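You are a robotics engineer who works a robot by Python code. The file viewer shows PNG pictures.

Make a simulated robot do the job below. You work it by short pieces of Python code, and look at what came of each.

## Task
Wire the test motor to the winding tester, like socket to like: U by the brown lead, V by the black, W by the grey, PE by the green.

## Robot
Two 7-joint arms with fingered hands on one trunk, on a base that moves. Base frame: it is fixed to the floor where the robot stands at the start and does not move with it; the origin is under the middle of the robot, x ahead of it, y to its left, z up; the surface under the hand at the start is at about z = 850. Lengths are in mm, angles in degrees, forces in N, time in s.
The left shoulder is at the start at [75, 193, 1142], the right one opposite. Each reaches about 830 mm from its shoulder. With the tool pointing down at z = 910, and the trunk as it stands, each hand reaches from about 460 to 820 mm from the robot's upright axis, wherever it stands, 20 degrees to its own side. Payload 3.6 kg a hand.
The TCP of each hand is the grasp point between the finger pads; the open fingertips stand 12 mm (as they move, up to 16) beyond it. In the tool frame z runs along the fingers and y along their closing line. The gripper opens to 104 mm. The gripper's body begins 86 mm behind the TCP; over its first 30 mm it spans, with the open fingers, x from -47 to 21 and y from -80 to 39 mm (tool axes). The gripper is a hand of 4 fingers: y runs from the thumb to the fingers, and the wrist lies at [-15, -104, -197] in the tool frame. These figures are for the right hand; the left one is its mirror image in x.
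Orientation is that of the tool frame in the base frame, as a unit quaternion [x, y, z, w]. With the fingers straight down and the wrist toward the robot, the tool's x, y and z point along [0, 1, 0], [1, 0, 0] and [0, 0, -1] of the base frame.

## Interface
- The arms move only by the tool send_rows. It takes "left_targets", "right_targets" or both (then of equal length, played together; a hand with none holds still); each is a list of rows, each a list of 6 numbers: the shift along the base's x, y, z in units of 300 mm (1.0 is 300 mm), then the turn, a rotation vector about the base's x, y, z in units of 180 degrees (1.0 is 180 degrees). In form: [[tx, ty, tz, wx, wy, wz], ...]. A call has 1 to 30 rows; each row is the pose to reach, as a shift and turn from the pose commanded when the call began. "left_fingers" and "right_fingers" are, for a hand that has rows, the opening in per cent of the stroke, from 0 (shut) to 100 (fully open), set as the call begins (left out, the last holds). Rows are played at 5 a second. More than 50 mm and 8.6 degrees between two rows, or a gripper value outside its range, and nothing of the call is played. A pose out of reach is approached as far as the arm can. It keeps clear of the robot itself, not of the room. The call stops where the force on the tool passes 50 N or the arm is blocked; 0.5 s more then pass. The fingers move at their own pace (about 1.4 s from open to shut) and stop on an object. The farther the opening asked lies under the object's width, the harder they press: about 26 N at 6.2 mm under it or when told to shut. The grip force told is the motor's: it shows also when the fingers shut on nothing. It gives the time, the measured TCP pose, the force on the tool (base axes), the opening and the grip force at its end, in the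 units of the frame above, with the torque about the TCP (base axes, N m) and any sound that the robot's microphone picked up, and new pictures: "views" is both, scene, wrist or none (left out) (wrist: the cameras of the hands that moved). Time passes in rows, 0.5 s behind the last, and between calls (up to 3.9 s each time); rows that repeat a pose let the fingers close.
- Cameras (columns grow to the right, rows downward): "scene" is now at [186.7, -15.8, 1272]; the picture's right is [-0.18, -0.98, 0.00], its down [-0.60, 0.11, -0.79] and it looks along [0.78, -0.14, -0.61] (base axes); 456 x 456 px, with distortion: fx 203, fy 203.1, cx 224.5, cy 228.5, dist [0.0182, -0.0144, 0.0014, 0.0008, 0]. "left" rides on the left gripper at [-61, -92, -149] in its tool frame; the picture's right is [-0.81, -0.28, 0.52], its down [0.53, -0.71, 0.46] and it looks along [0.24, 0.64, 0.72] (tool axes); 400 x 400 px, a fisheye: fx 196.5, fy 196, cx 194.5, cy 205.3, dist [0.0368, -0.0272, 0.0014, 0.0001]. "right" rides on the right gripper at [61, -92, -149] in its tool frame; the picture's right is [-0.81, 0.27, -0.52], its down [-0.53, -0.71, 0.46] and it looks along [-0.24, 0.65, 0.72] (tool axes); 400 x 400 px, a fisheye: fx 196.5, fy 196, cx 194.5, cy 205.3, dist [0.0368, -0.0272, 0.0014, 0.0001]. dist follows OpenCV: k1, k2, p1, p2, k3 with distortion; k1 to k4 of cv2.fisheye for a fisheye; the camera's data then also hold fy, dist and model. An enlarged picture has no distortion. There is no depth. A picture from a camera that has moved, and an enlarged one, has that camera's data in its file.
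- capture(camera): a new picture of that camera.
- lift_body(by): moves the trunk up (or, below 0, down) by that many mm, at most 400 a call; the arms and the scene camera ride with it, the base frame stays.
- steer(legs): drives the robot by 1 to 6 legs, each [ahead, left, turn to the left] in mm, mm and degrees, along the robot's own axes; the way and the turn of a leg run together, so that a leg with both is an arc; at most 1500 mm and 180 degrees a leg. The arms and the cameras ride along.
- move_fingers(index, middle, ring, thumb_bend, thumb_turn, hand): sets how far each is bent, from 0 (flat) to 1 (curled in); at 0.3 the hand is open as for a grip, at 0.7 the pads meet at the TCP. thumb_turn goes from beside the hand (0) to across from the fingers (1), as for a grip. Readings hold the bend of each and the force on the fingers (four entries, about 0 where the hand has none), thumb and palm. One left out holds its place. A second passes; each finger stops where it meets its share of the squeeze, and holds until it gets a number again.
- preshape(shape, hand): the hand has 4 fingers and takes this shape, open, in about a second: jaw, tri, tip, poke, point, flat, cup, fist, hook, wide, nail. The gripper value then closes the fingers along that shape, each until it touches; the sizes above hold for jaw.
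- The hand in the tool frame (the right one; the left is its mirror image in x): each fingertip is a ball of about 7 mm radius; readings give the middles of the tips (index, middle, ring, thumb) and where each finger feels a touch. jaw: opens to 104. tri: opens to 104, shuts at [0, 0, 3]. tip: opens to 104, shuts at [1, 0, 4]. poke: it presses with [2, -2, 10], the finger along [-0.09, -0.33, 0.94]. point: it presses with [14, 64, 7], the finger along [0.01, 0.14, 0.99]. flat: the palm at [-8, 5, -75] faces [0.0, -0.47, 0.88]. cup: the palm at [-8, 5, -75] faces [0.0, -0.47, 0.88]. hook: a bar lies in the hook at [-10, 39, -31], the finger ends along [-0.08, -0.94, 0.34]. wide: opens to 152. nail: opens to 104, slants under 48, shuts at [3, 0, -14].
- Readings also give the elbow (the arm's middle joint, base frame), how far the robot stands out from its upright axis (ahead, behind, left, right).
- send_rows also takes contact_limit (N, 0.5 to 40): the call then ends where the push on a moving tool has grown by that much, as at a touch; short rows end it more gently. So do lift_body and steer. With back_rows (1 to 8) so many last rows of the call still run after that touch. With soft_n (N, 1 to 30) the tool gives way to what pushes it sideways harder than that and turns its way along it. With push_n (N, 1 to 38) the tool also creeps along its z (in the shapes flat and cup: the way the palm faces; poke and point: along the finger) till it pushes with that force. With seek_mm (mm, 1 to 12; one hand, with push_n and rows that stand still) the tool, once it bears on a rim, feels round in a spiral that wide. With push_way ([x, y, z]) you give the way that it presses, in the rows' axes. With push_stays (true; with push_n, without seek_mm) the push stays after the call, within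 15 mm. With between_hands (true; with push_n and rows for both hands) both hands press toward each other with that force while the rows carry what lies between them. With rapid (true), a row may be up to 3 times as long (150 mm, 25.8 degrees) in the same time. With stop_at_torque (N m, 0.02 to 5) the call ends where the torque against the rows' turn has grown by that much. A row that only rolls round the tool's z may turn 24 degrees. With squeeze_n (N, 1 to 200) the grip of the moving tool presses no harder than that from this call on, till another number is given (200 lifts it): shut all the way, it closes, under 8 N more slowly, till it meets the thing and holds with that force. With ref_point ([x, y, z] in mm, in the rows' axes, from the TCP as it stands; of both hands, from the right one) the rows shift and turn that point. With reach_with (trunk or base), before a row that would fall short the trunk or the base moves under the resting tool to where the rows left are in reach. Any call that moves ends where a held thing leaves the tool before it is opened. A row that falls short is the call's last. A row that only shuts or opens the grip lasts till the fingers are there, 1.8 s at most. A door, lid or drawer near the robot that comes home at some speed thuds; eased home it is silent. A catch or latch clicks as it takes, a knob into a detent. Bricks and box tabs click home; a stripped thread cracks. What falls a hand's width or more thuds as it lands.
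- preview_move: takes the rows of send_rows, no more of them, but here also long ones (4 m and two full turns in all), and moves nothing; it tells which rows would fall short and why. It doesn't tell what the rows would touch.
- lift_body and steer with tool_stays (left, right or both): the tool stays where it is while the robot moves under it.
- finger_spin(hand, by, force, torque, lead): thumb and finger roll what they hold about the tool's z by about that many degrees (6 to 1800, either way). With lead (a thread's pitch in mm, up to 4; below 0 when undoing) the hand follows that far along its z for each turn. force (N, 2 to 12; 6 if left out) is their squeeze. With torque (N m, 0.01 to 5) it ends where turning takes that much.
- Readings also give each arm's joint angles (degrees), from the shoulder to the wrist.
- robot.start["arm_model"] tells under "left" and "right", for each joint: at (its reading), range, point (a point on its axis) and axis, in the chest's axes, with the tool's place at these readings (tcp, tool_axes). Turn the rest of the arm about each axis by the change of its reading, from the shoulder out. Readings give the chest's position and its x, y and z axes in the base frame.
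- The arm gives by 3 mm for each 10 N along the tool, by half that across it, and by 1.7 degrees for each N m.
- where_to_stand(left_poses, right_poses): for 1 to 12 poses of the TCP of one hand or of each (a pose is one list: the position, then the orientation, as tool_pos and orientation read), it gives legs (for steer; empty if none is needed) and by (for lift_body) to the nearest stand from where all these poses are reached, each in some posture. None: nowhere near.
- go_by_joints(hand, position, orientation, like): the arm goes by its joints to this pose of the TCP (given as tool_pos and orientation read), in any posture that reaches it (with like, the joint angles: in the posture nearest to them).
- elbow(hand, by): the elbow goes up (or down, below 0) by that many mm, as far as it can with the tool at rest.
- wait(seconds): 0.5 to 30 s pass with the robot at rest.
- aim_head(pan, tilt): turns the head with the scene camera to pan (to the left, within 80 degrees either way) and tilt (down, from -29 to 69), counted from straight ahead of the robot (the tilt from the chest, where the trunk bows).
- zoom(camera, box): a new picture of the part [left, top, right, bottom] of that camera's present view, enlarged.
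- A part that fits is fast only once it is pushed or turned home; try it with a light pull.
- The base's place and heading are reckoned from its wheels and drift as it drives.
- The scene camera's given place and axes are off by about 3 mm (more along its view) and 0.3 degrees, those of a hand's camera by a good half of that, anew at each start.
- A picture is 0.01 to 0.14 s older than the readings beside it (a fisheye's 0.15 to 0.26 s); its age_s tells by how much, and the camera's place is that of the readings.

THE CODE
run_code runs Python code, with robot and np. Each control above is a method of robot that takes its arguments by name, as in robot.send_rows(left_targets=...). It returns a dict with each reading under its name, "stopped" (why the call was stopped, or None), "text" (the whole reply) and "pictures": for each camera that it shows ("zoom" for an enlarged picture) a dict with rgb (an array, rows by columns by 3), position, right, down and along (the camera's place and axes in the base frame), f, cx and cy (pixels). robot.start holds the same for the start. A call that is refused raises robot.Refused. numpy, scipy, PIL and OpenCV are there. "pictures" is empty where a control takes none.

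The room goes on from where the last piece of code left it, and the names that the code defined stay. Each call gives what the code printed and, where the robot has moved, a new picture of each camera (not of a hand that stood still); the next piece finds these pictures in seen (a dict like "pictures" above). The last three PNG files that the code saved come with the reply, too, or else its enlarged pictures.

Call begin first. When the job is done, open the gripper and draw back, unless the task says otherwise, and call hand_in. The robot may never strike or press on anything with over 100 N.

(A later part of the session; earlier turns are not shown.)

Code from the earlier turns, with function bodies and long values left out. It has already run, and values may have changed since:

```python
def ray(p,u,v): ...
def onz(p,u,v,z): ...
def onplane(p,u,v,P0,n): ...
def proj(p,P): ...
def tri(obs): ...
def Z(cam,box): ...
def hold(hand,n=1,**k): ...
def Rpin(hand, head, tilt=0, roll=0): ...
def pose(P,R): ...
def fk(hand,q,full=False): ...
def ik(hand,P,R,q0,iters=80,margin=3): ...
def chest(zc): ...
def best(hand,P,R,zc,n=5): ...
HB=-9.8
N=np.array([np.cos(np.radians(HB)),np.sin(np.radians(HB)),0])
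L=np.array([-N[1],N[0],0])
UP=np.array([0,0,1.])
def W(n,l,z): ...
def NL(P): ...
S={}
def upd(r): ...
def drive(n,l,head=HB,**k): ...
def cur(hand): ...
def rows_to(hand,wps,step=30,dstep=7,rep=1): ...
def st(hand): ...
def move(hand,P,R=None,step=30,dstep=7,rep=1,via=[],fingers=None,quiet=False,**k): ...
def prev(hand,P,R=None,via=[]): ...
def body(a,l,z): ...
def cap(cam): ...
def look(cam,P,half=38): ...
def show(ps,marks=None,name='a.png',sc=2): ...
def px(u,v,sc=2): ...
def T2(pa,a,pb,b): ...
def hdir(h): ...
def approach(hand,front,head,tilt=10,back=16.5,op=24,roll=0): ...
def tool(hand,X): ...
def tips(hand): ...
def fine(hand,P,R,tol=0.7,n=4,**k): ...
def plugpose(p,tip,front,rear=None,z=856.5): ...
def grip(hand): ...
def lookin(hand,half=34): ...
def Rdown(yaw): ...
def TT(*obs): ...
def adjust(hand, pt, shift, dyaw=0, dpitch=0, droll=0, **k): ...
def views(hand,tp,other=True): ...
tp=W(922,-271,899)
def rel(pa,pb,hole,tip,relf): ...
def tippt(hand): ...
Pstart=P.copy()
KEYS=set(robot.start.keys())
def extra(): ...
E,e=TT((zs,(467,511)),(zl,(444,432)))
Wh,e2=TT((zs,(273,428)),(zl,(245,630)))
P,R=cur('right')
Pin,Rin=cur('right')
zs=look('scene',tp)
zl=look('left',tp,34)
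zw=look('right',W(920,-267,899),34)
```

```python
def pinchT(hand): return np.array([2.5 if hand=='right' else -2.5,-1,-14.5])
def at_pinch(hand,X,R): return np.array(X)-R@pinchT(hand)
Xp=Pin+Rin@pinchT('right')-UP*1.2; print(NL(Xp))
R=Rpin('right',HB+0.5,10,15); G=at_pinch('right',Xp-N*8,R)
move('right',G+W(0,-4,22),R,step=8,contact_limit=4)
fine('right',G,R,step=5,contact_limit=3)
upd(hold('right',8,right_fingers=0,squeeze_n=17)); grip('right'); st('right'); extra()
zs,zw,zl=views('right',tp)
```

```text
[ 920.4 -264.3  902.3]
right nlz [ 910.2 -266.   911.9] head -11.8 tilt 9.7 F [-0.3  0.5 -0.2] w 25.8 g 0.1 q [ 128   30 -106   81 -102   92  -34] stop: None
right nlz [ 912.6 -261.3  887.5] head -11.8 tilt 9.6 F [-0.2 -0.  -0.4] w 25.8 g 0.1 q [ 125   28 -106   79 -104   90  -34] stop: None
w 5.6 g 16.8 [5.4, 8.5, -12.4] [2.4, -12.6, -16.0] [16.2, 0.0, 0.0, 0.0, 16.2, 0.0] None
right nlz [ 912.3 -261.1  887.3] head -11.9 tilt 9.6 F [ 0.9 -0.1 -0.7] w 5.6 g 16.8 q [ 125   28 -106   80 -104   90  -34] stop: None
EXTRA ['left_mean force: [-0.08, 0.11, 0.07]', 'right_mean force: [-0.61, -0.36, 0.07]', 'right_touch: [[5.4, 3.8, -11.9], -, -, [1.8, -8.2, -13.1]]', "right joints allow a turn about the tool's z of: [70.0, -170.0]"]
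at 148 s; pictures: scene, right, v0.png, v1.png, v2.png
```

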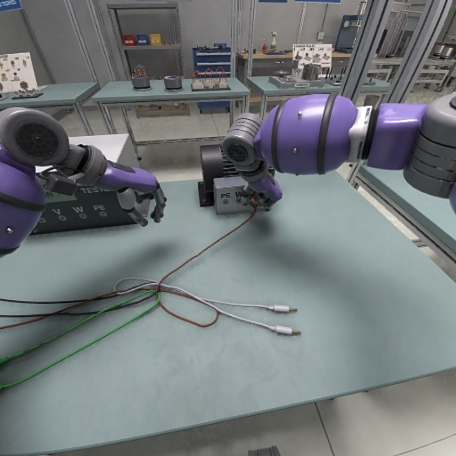

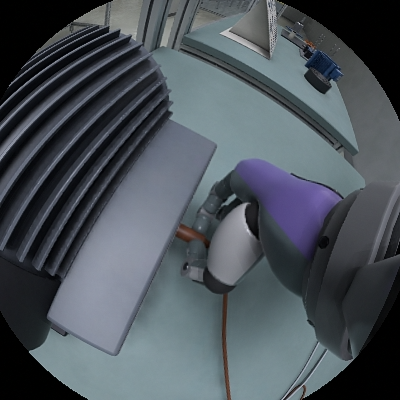

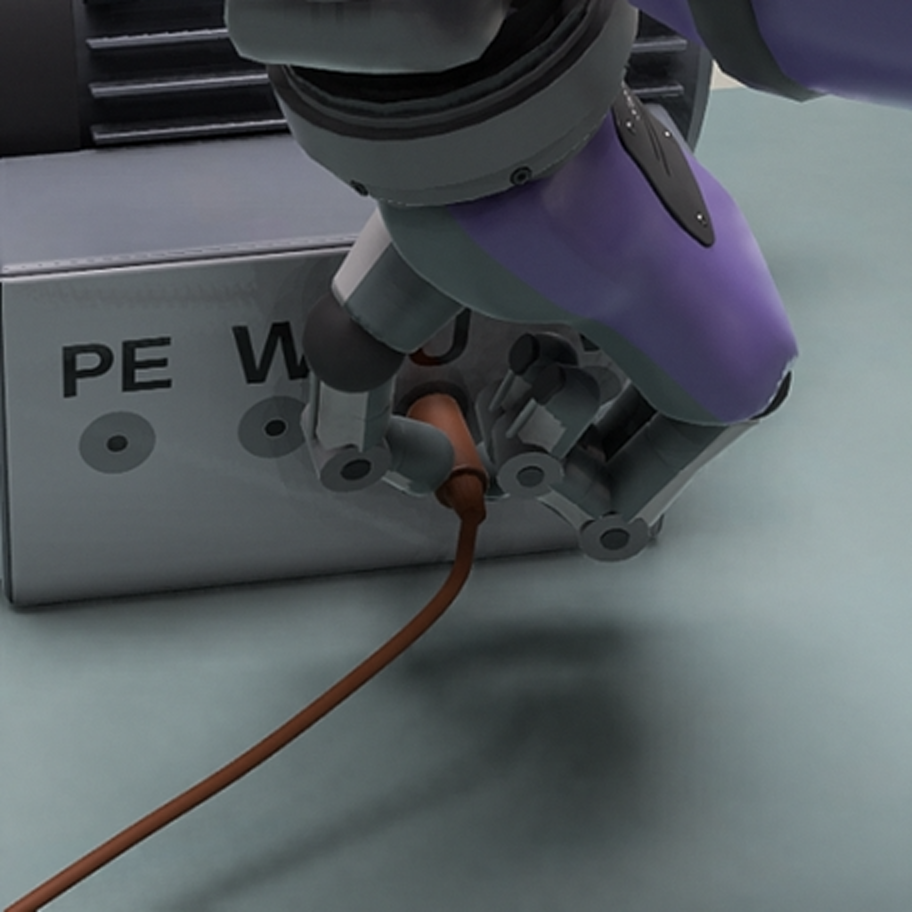

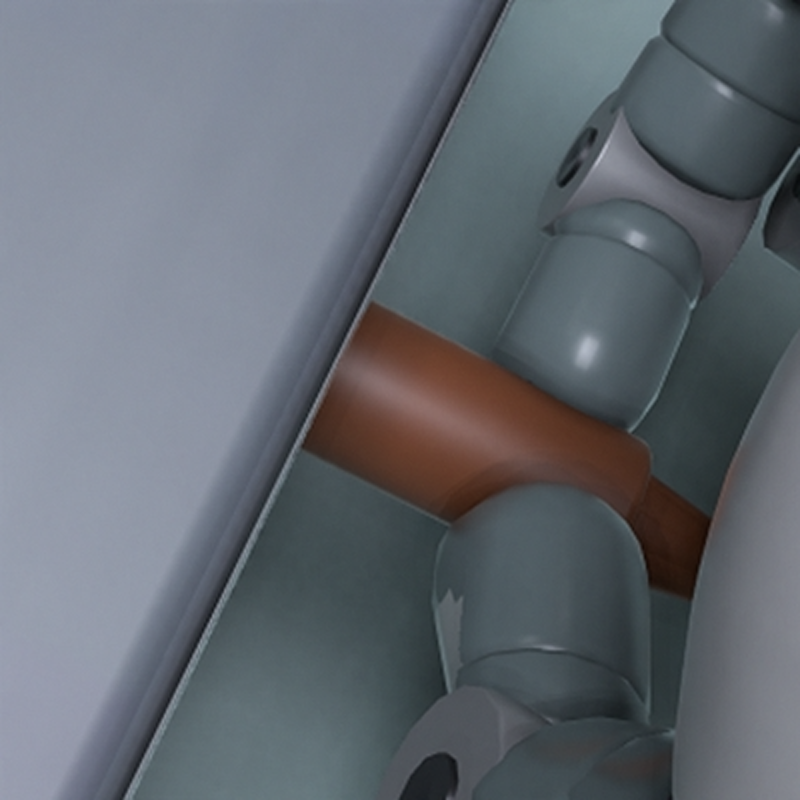

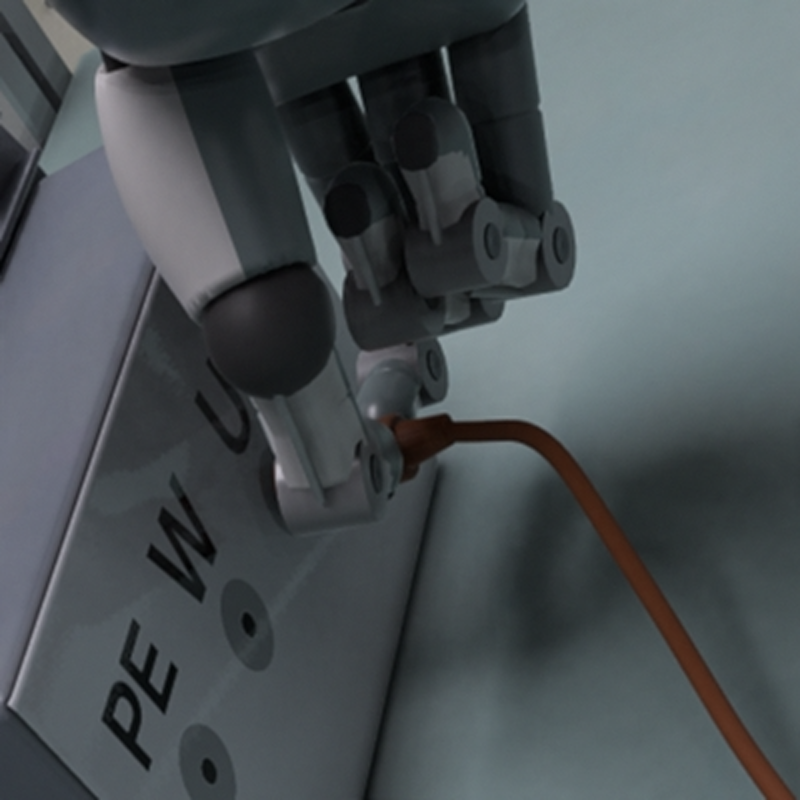

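```python
def mf(hand):
    return NL(np.array(S.get(hand+'_mean force',S[hand+'_ft_force'])))
def heard():
    return [l for l in S['text'].split('\n') if l.startswith('heard')]
def nudge(hand,d,n=2,rep=3,**k):
    rows=[[float(v) for v in np.r_[W(*d)*(i+1)/n/300,0,0,0]] for i in range(n)]
    r=upd(robot.send_rows(**{hand+'_targets':rows+[rows[-1]]*rep},**k))
    print('tcp',NL(cur(hand)[0]),'F',NL(np.array(S[hand+'_ft_force'])),'w',S[hand+'_width'],'ff',S[hand+'_finger forces'],heard(),S['stopped'] or '')
    return r
for i in range(6):
    nudge('right',(1.5,0,0))
    if NL(np.array(S['right_ft_force']))[0]<-13: break
zs,zw,zl=views('right',tp)
```

```text
tcp [ 912.5 -261.3  887.2] F [-3.6 -0.2  0.4] w 5.5 ff [16.2, 0.0, 0.0, 0.0, 16.3, 0.1] [] 
tcp [ 912.7 -260.7  887. ] F [-5.9  0.5 -0.2] w 5.5 ff [16.8, 0.0, 0.0, 0.0, 17.0, 0.0] [] 
tcp [ 914.9 -261.4  888.2] F [-8.9 -0.8  0.4] w 5.5 ff [16.6, 0.0, 0.0, 0.1, 16.1, 0.0] [] 
tcp [ 915.2 -261.6  888. ] F [-9.  -1.3  2. ] w 5.5 ff [16.3, 0.0, 0.0, 0.0, 16.5, 0.0] [] 
tcp [ 915.3 -262.2  888.1] F [-13.7  -1.7   0.6] w 5.3 ff [16.9, 0.0, 0.0, 0.1, 16.4, 0.0] []
at 153 s; pictures: scene, right, v0.png, v1.png, v2.png
```

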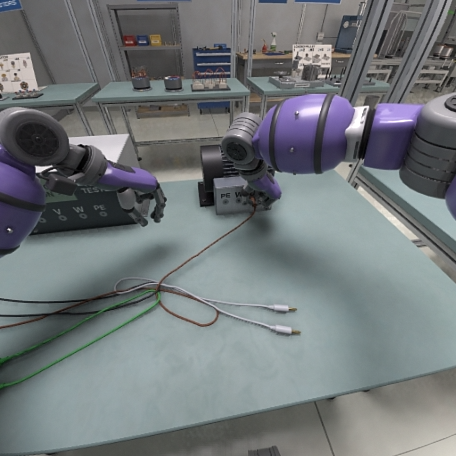

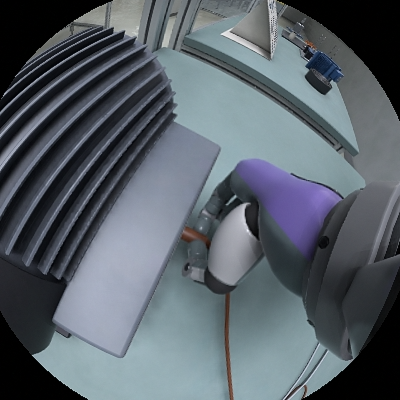

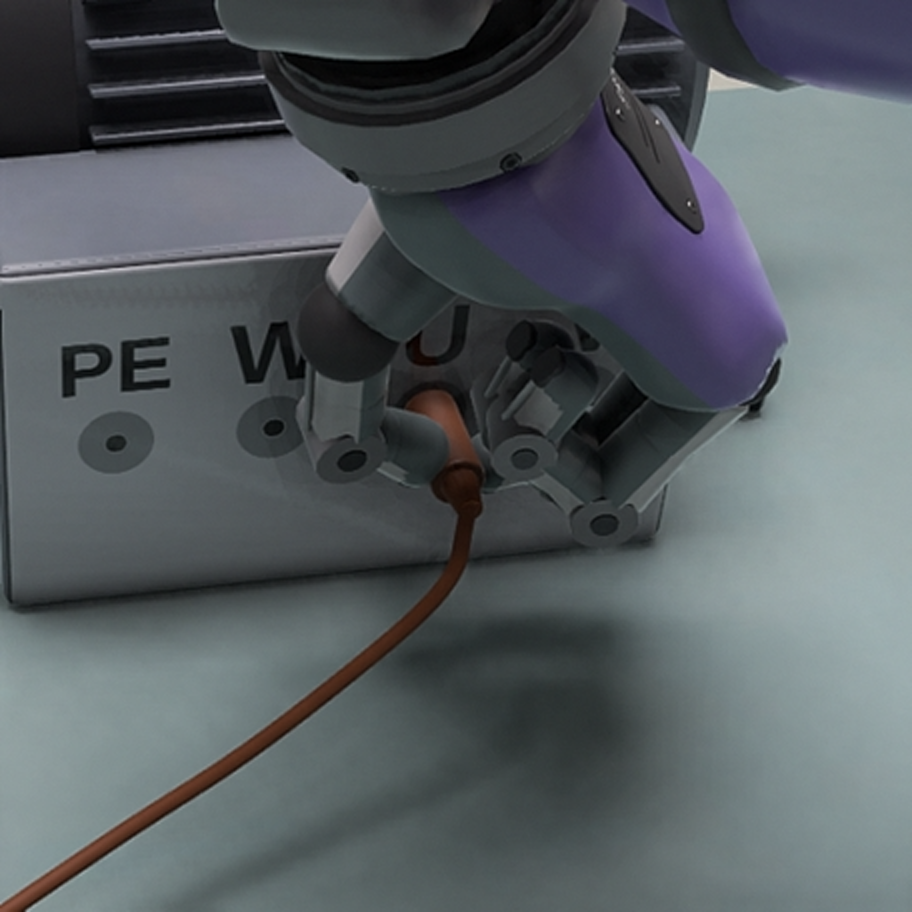

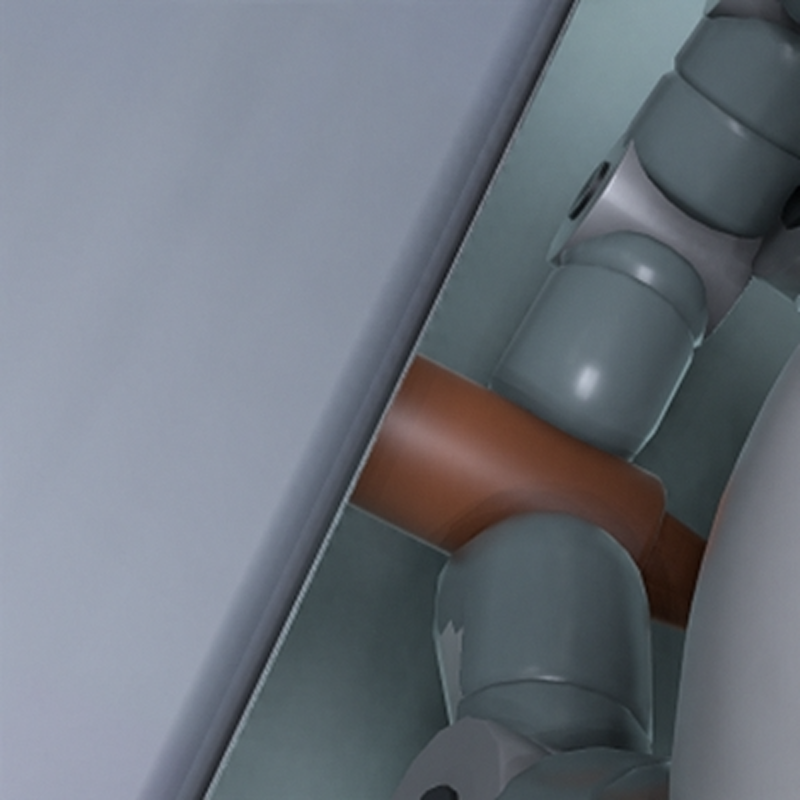

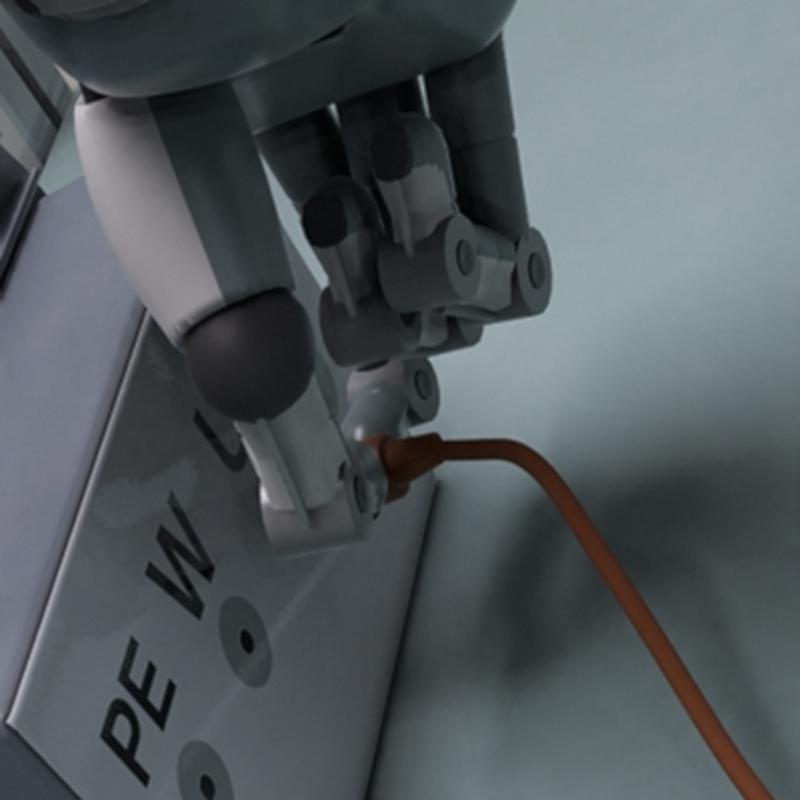

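```python
nudge('right',(-3.5,0,0))
for i in range(5):
    nudge('right',(-1,0,0))
    if NL(np.array(S['right_ft_force']))[0]>2: break
nudge('right',(1,0,0))
upd(hold('right',6,right_fingers=24)); grip('right')
P,R=cur('right')
move('right',Pin+W(-45,0,45),Rin,via=[(P+W(-3,-3,25),None)],step=6,contact_limit=4); print(heard())
zs=look('scene',tp); zl=look('left',tp,34); zw=look('right',W(920,-267,899),34); show([zs,zw,zl])
```

```text
tcp [ 914.8 -262.3  888.1] F [-6.5  0.5 -0.4] w 5.3 ff [16.2, 0.0, 0.1, 0.0, 16.5, 0.0] [] 
tcp [ 915.2 -261.1  888.5] F [-3.5  0.3  1.8] w 5.3 ff [15.9, 0.1, 0.0, 0.0, 16.4, 0.1] [] 
tcp [ 914.9 -261.2  888.6] F [-1.2 -0.1  0.3] w 5.3 ff [15.7, 0.1, 0.0, 0.0, 15.6, 0.1] [] 
tcp [ 912.2 -260.9  888.6] F [-1.9 -2.4 -0.4] w 5.0 ff [16.9, 0.0, 0.0, 0.0, 14.5, 0.0] [] 
tcp [ 911.6 -260.5  888.2] F [ 0.9 -2.4  1.7] w 4.9 ff [16.6, 0.0, 0.0, 0.0, 14.9, 0.0] [] 
tcp [ 912.7 -261.7  887.7] F [ 2.8 -2.2  0.1] w 4.9 ff [16.8, 0.0, 0.0, 0.1, 14.6, 0.1] [] 
tcp [ 912.8 -261.7  887.7] F [ 0.8 -2.7 -0.2] w 4.9 ff [17.0, 0.0, 0.0, 0.0, 14.5, 0.0] [] 
w 25.7 g 0.1 [2.5, 19.1, -13.4] [2.3, -20.8, -14.7] [0.1, 0.0, 0.0, 0.0, 0.0, 0.0] None
right nlz [ 874.  -263.7  935. ] head -9.0 tilt 0.8 F [-0.1  0.3  0.3] w 25.7 g 0.1 q [ 130   30 -104   83  -96  100  -39] stop: None
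[]
at 166 s; pictures: scene, right, v0.png, v1.png, v2.png
```

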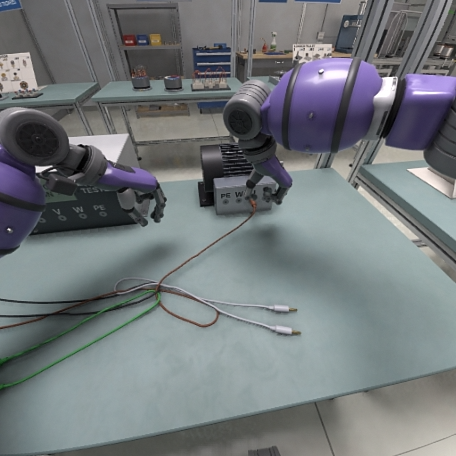

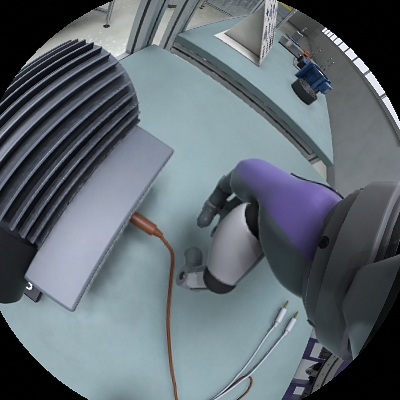

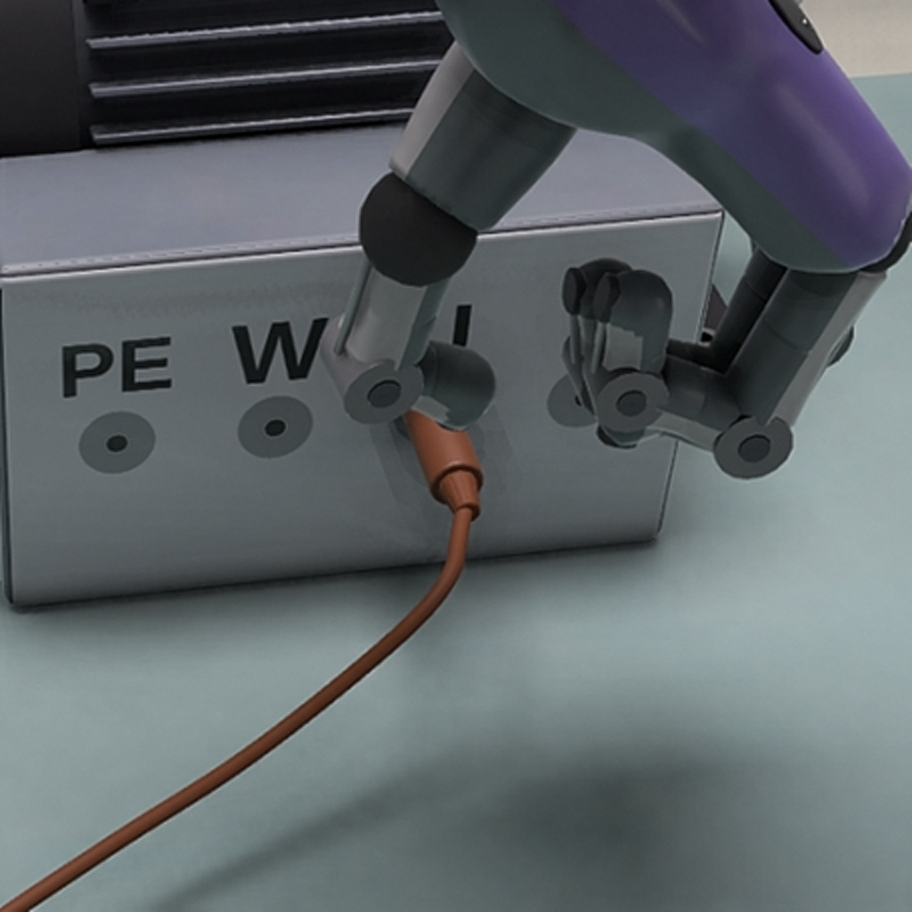

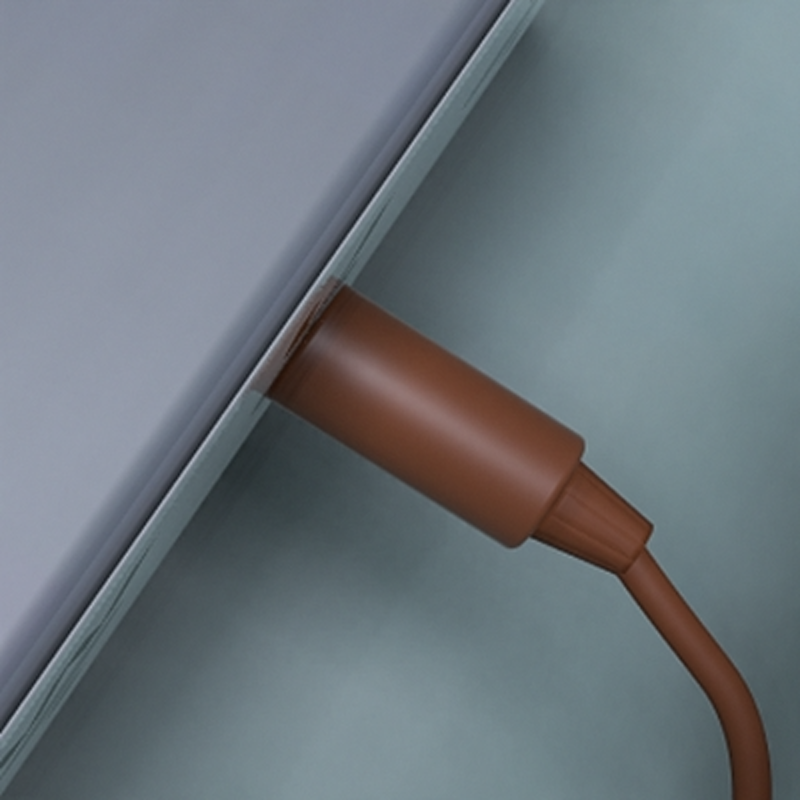

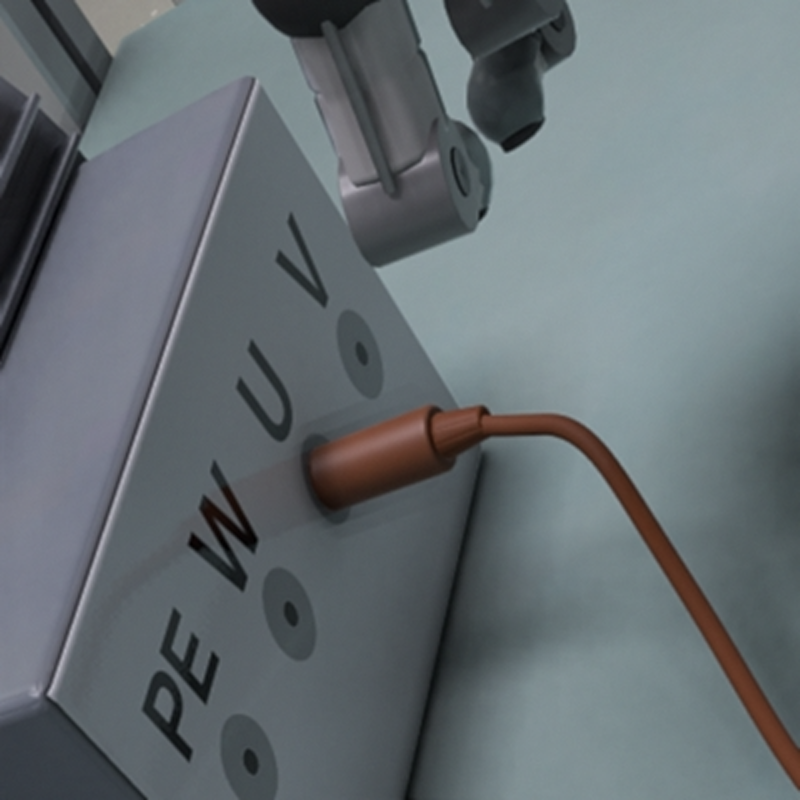

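```python
def park_left(): move('left',body(480,380,1090),Rdown(S['robot x, y, heading'][2]),via=[(cur('left')[0]+UP*110-N*40,None)],dstep=6)
park_left()
move('right',body(500,-200,1010),Rpin('right',HB+80,0),via=[(cur('right')[0]+UP*60-N*30,None)],dstep=6)
r=drive(170,-50); r=drive(170,330)
r=upd(robot.aim_head(pan=0,tilt=45)); p1=r['pictures']['scene']; show([p1])
```

```text
left nlz [ 771.3  291.8 1086.9] head -99.6 tilt -0.1 F [ 1.  -0.  -0.5] w 9.4 g 0.1 q [ 80  74 -13 111  75 -96  24] stop: None
right nlz [ 798.2 -286.4 1008.8] head 70.4 tilt -0.0 F [-0.3 -0.4  0.2] w 25.7 g 0.0 q [ 144   58 -106  125 -113   79 -100] stop: None
drive -> [174.6 -50.4] -9.5 None
drive -> [170.7 326.5] -9.4 None
at 180 s; pictures: scene, right, left, v0.png
```

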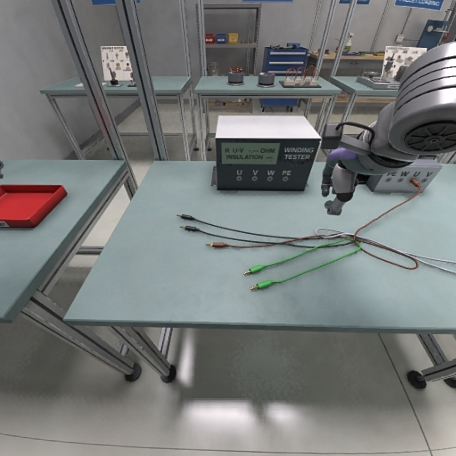

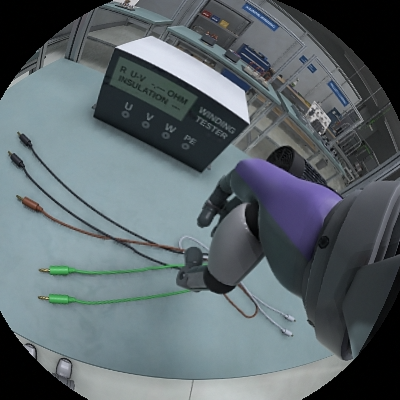

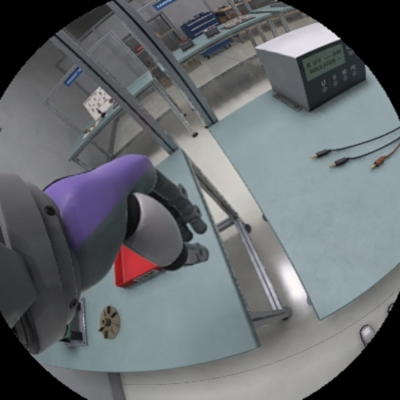

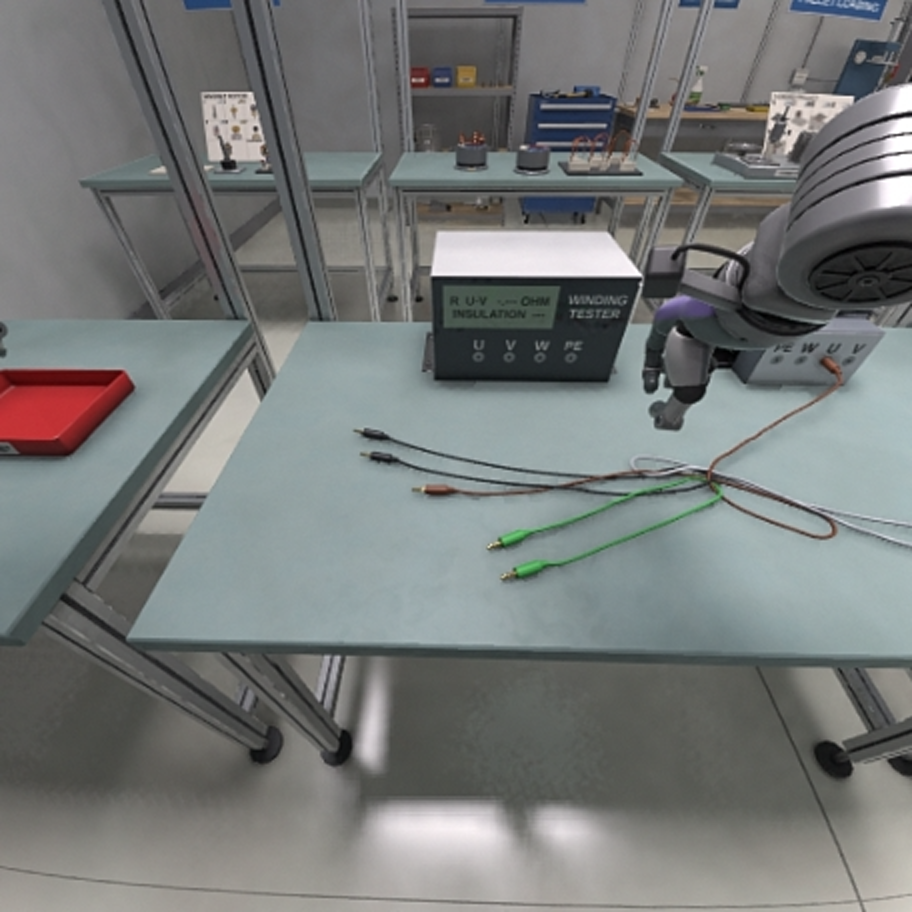

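```python
f0,h0=plugpose(p1,(412,490),(425,490),(448,489))
r=drive(170,400)
def hover(hand,front,head,tilt=5,z=893):
    R=Rpin(hand,head,tilt); G=np.array(front)-hdir(head)*25; G[2]=z
    move(hand,G,R,via=[(G+UP*50,R)],fingers=22,dstep=6)
    return look(hand,front,34)
zb=hover('right',f0,h0); za=look('scene',f0+W(0,-100,0),60); show([zb,za])
```

```text
front [699.4 360.1 856.5] head 82.7 pin 17.1 barrel 30.2
drive -> [169.2 394.9] -9.2 None
right nlz [697.7 338.6 890.8] head 82.5 tilt 5.1 F [-0.1 -0.7  1. ] w 24.0 g 0.1 q [ 127   38 -109  116 -130   65  -89] stop: None
SHORT by 5.0 clock: 184.2
left_tool_pos: [767.7, 665.0, 1086.7]
left_orientation: [0.762, 0.647, 0.002, 0.001]
left_ft_force: [0.4, -0.1, 0.3]
left_ft_torque: [0.01, 0.0, 0.02]
left_width: 9.4
left_gripper_force: 0.0
left_shape: tri
left_bend: [0.66, 0.66, 0.95, 0.67, 1.0]
left_finger forces: [0.0, 0.0, 0.1, 0.0
at 184 s; pictures: scene, right, left, v0.png, v1.png
```

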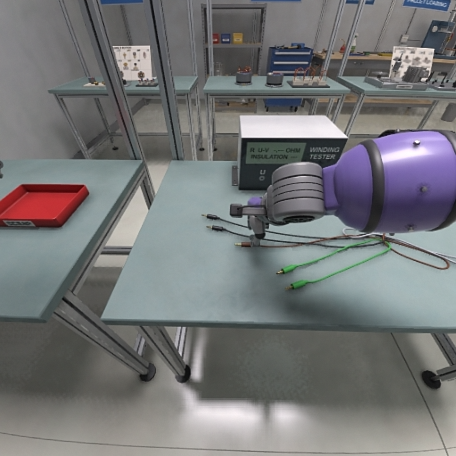

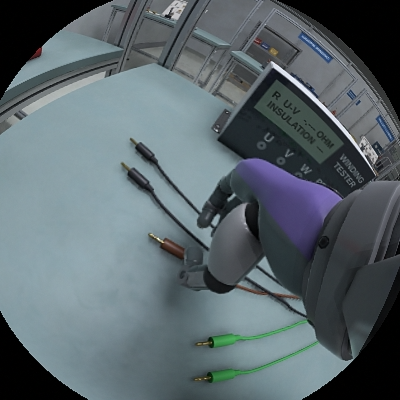

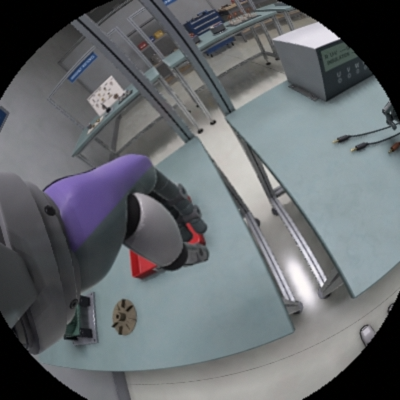

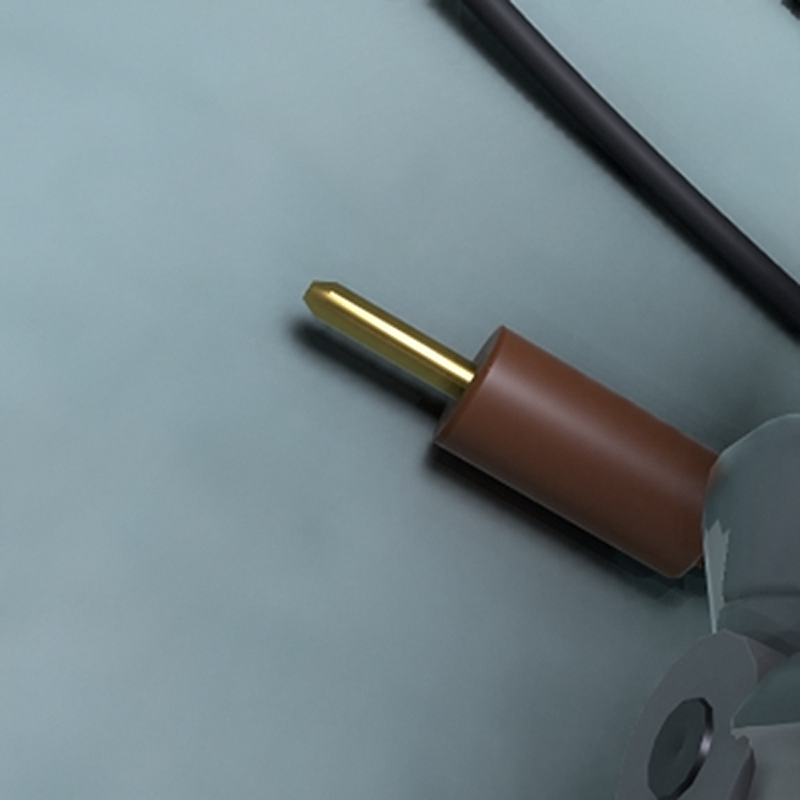

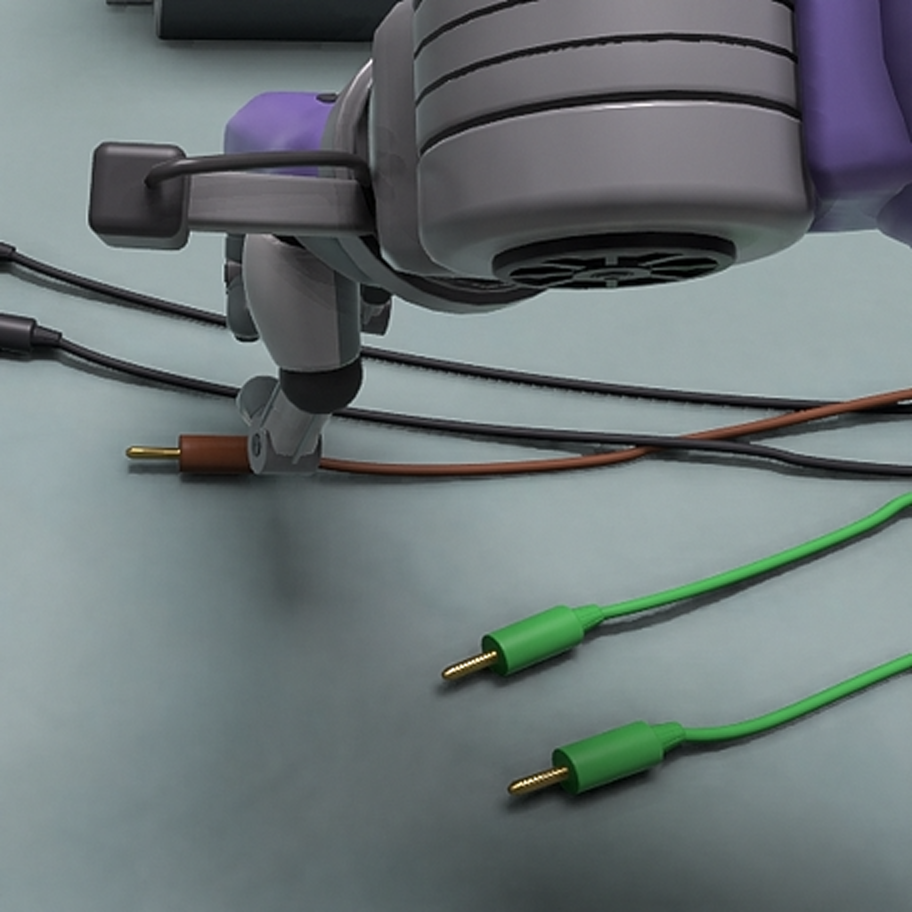

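```python
def pick(hand,front,head,back=20,tilt=5,roll=0,sq=17):
    R=Rpin(hand,head,tilt,roll); X=np.array(front)-hdir(head)*back; X[2]=857.5
    G=at_pinch(hand,X,R)
    move(hand,G+UP*20,R,quiet=True,step=10)
    fine(hand,G+UP*4,R,step=5,contact_limit=4,tol=1.0)
    upd(hold(hand,8,push_n=3)); print('down',[NL(tips(hand)[i]) for i in (0,3)],S[hand+'_finger forces'])
    z0=look(hand,front,34)
    upd(hold(hand,8,push_n=3,squeeze_n=5,**{hand+'_fingers':0})); grip(hand)
    P,R=cur(hand); move(hand,P+UP*16,None,step=8,quiet=True); grip(hand)
    if S[hand+'_width']>3:
        upd(hold(hand,6,squeeze_n=11,**{hand+'_fingers':0})); upd(hold(hand,6,squeeze_n=sq,**{hand+'_fingers':0})); grip(hand)
    z1=lookin(hand); show([z0,z1])
def move(hand,P,R=None,step=30,dstep=7,rep=1,via=[],fingers=None,quiet=False,**k):
    wps=list(via)+[(P,R)]
    rows=rows_to(hand,wps,step,dstep,rep)
    assert len(rows)<=30,len(rows)
    if fingers is not None: k[hand+'_fingers']=fingers
    r=upd(robot.send_rows(**{hand+'_targets':rows},**k))
    if not quiet or r['stopped']: st(hand)
    if heard(): print(heard())
    e=np.linalg.norm(cur(hand)[0]-np.array(P))
    if e>7 and not r['stopped'] and 'push_n' not in k: print('SHORT by',round(e,1)); extra()
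    return r
front,head=plugpose(zb,(304,295),(469,385),(702,514))
pick('right',front,head)
```

```text
front [700.3 356.2 856.5] head 81.0 pin 18.1 barrel 26.5
right nlz [700.7 335.2 846.8] head 81.1 tilt 4.5 F [ 0.2 -0.4 -0.4] w 24.0 g 0.0 q [ 121   37 -111  114 -137   64  -85] stop: None
down [array([720.7, 336.1, 856.2]), array([682.5, 335.5, 857.5])] [1.5, 0.1, 0.0, 0.1, 0.0, 0.1]
w 9.0 g 5.2 [3.4, 10.5, -14.4] [2.6, -13.2, -14.7] [4.0, 0.1, 0.1, 0.0, 3.9, 0.0] None
w 8.6 g 5.3 [3.4, 10.5, -14.4] [2.6, -13.2, -14.7] [3.9, 0.0, 0.0, 0.0, 3.9, 0.0] None
w 5.9 g 17.1 [3.9, 9.1, -14.3] [5.4, -12.6, -15.4] [15.2, 0.1, 0.1, 0.0, 14.9, 0.1] None
at 195 s; pictures: scene, right, v0.png, v1.png
```

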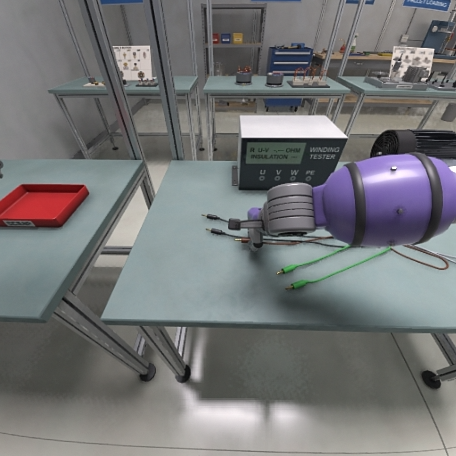

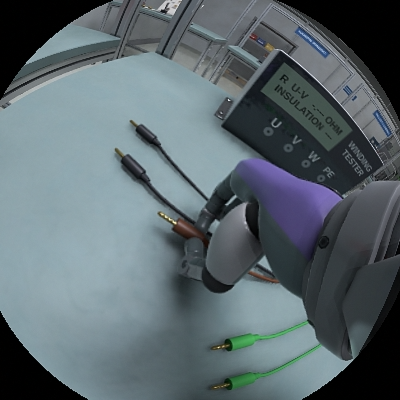

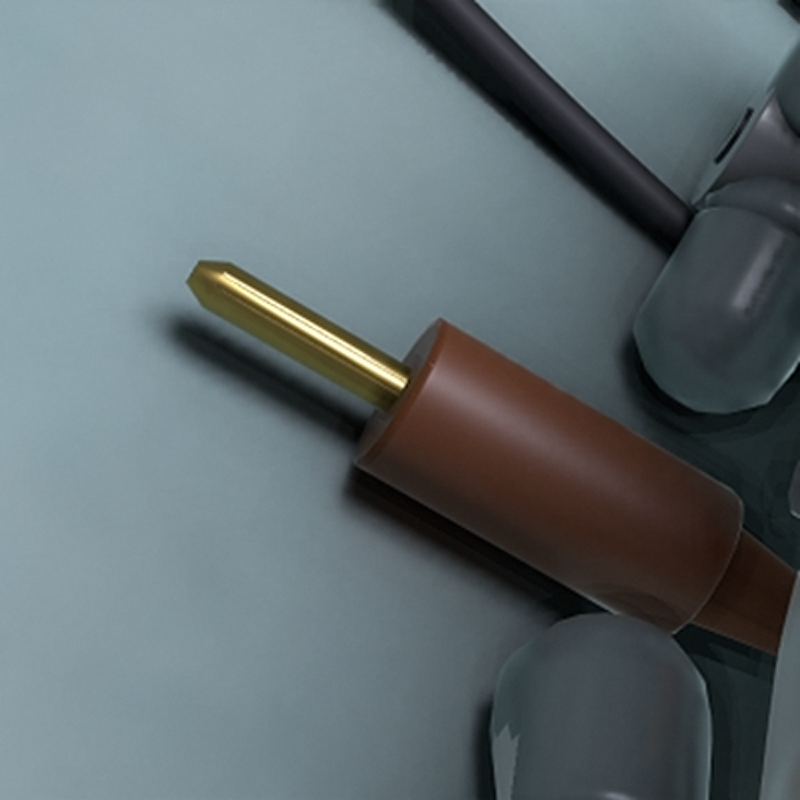

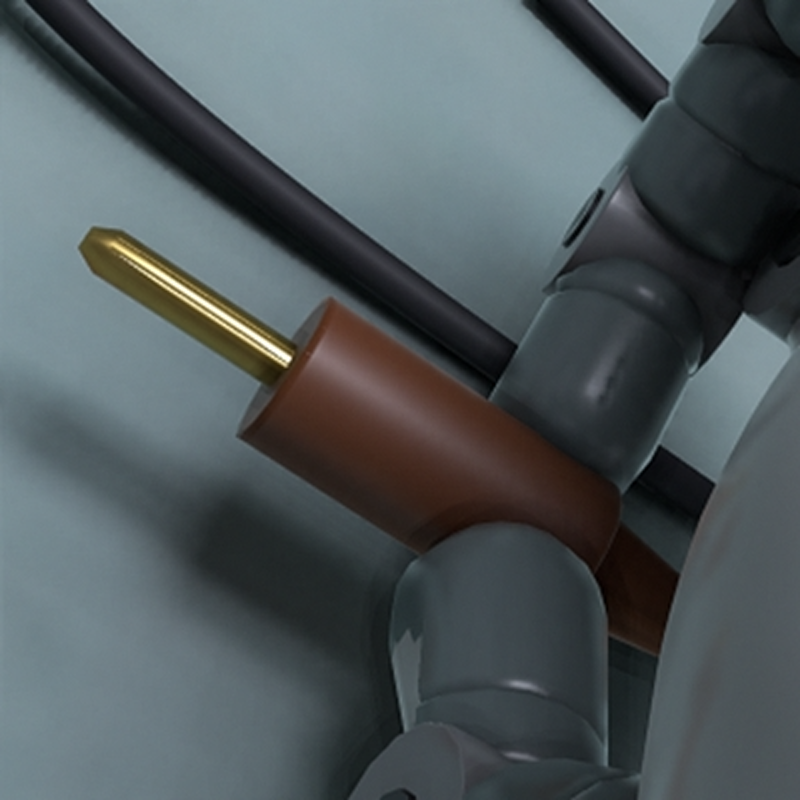

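```python
P,R=cur('right'); za=look('scene',P+UP*10+L*30,38); zb=look('right',P+UP*10+L*20+N*20,70); zl=look('left',P+UP*10,34); show([za,zb,zl]); extra()
```

```text
EXTRA ['left_mean force: [0.04, 0.11, -0.02]', 'right_mean force: [-0.12, -0.04, -0.18]', 'right_touch: [[5.0, 4.7, -13.2], -, -, [4.4, -6.7, -14.0]]', "right joints allow a turn about the tool's z of: [300.0, -40.0]"]
at 195 s; pictures: v0.png, v1.png, v2.png
```

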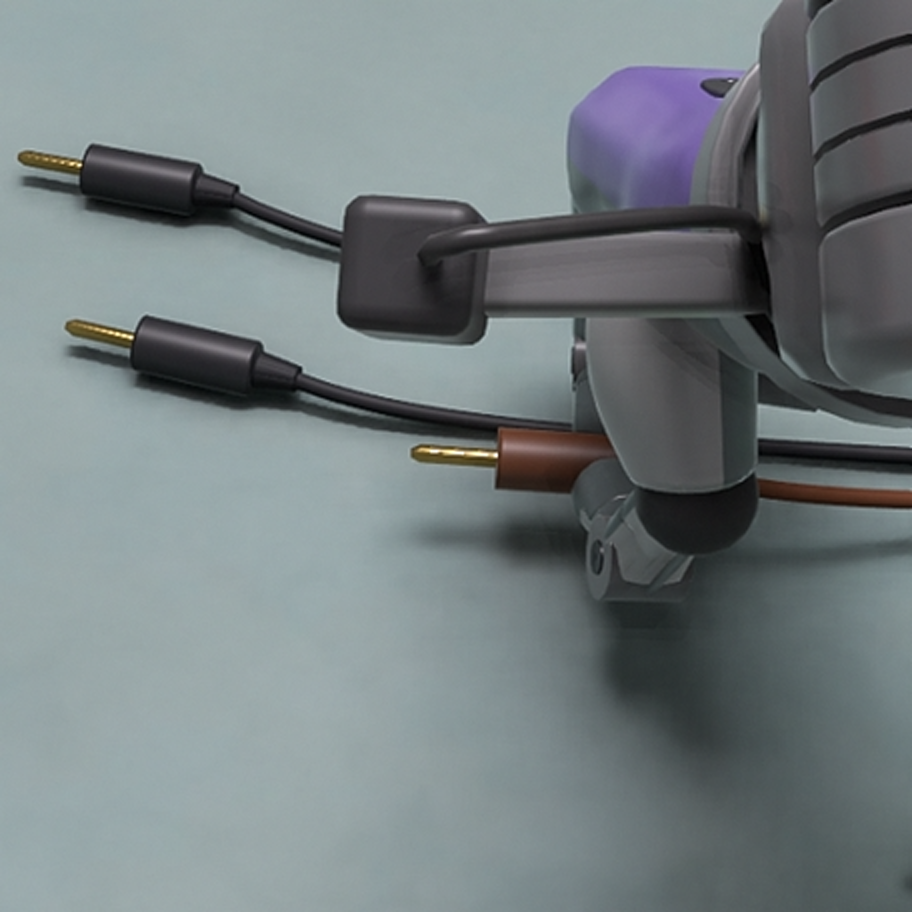

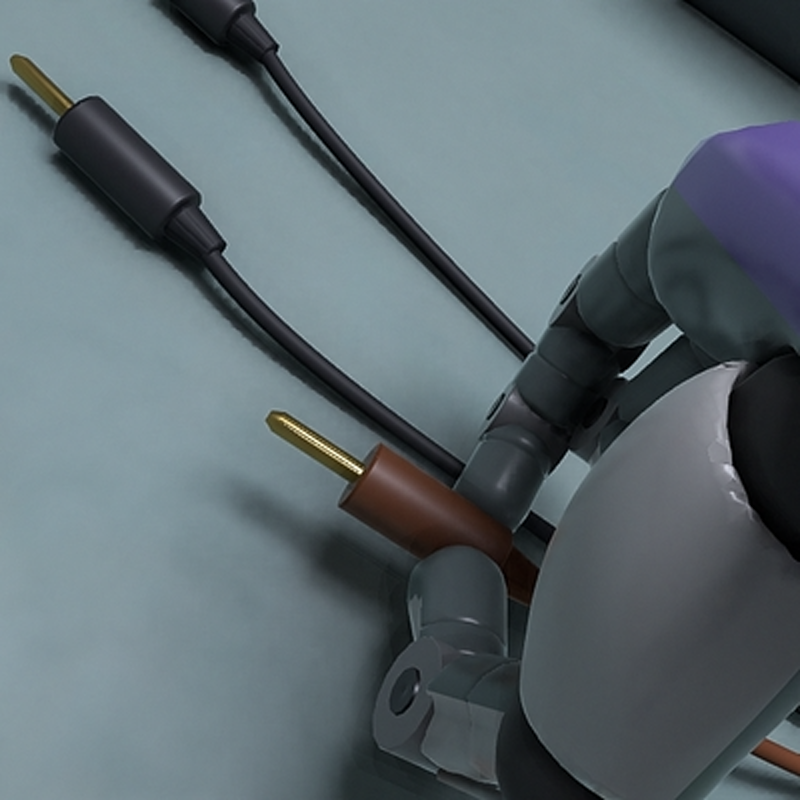

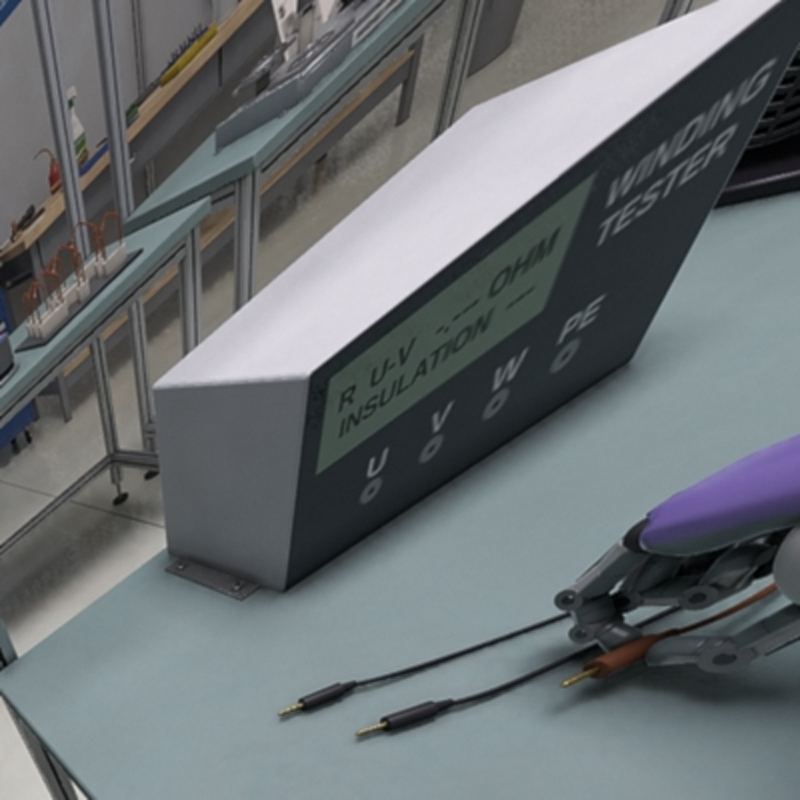

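```python
P,R=cur('right')
move('right',W(750,270,930),Rpin('right',HB,5,25),via=[(P+W(0,-15,60),None)],step=15,dstep=5); grip('right')
r=drive(290,430); grip('right'); st('right')
r=upd(robot.aim_head(pan=-10,tilt=45)); p1=r['pictures']['scene']
z0=lookin('right'); zs=look('scene',W(945,270,900),45)
show([p1,z0,zs])
```

```text
right nlz [746.7 269.  927.7] head -11.7 tilt 4.5 F [-0.6  0.2 -0.4] w 6.3 g 16.8 q [125  32 -97  87 -96  94 -33] stop: None
w 6.3 g 16.8 [3.9, 9.1, -14.3] [3.9, -11.9, -14.5] [15.6, 0.0, 0.1, 0.0, 15.1, 0.1] None
drive -> [287.6 430.8] -9.0 None
w 6.6 g 17.5 [4.2, 8.2, -13.5] [2.1, -13.0, -15.9] [17.1, 0.0, 0.0, 0.0, 16.3, 0.0] None
right nlz [867.3 303.5 927.7] head -11.6 tilt 4.5 F [-0.  -0.5 -0.3] w 6.6 g 17.5 q [125  32 -97  87 -96  94 -33] stop: None
at 203 s; pictures: scene, right, left, v0.png, v1.png, v2.png
```

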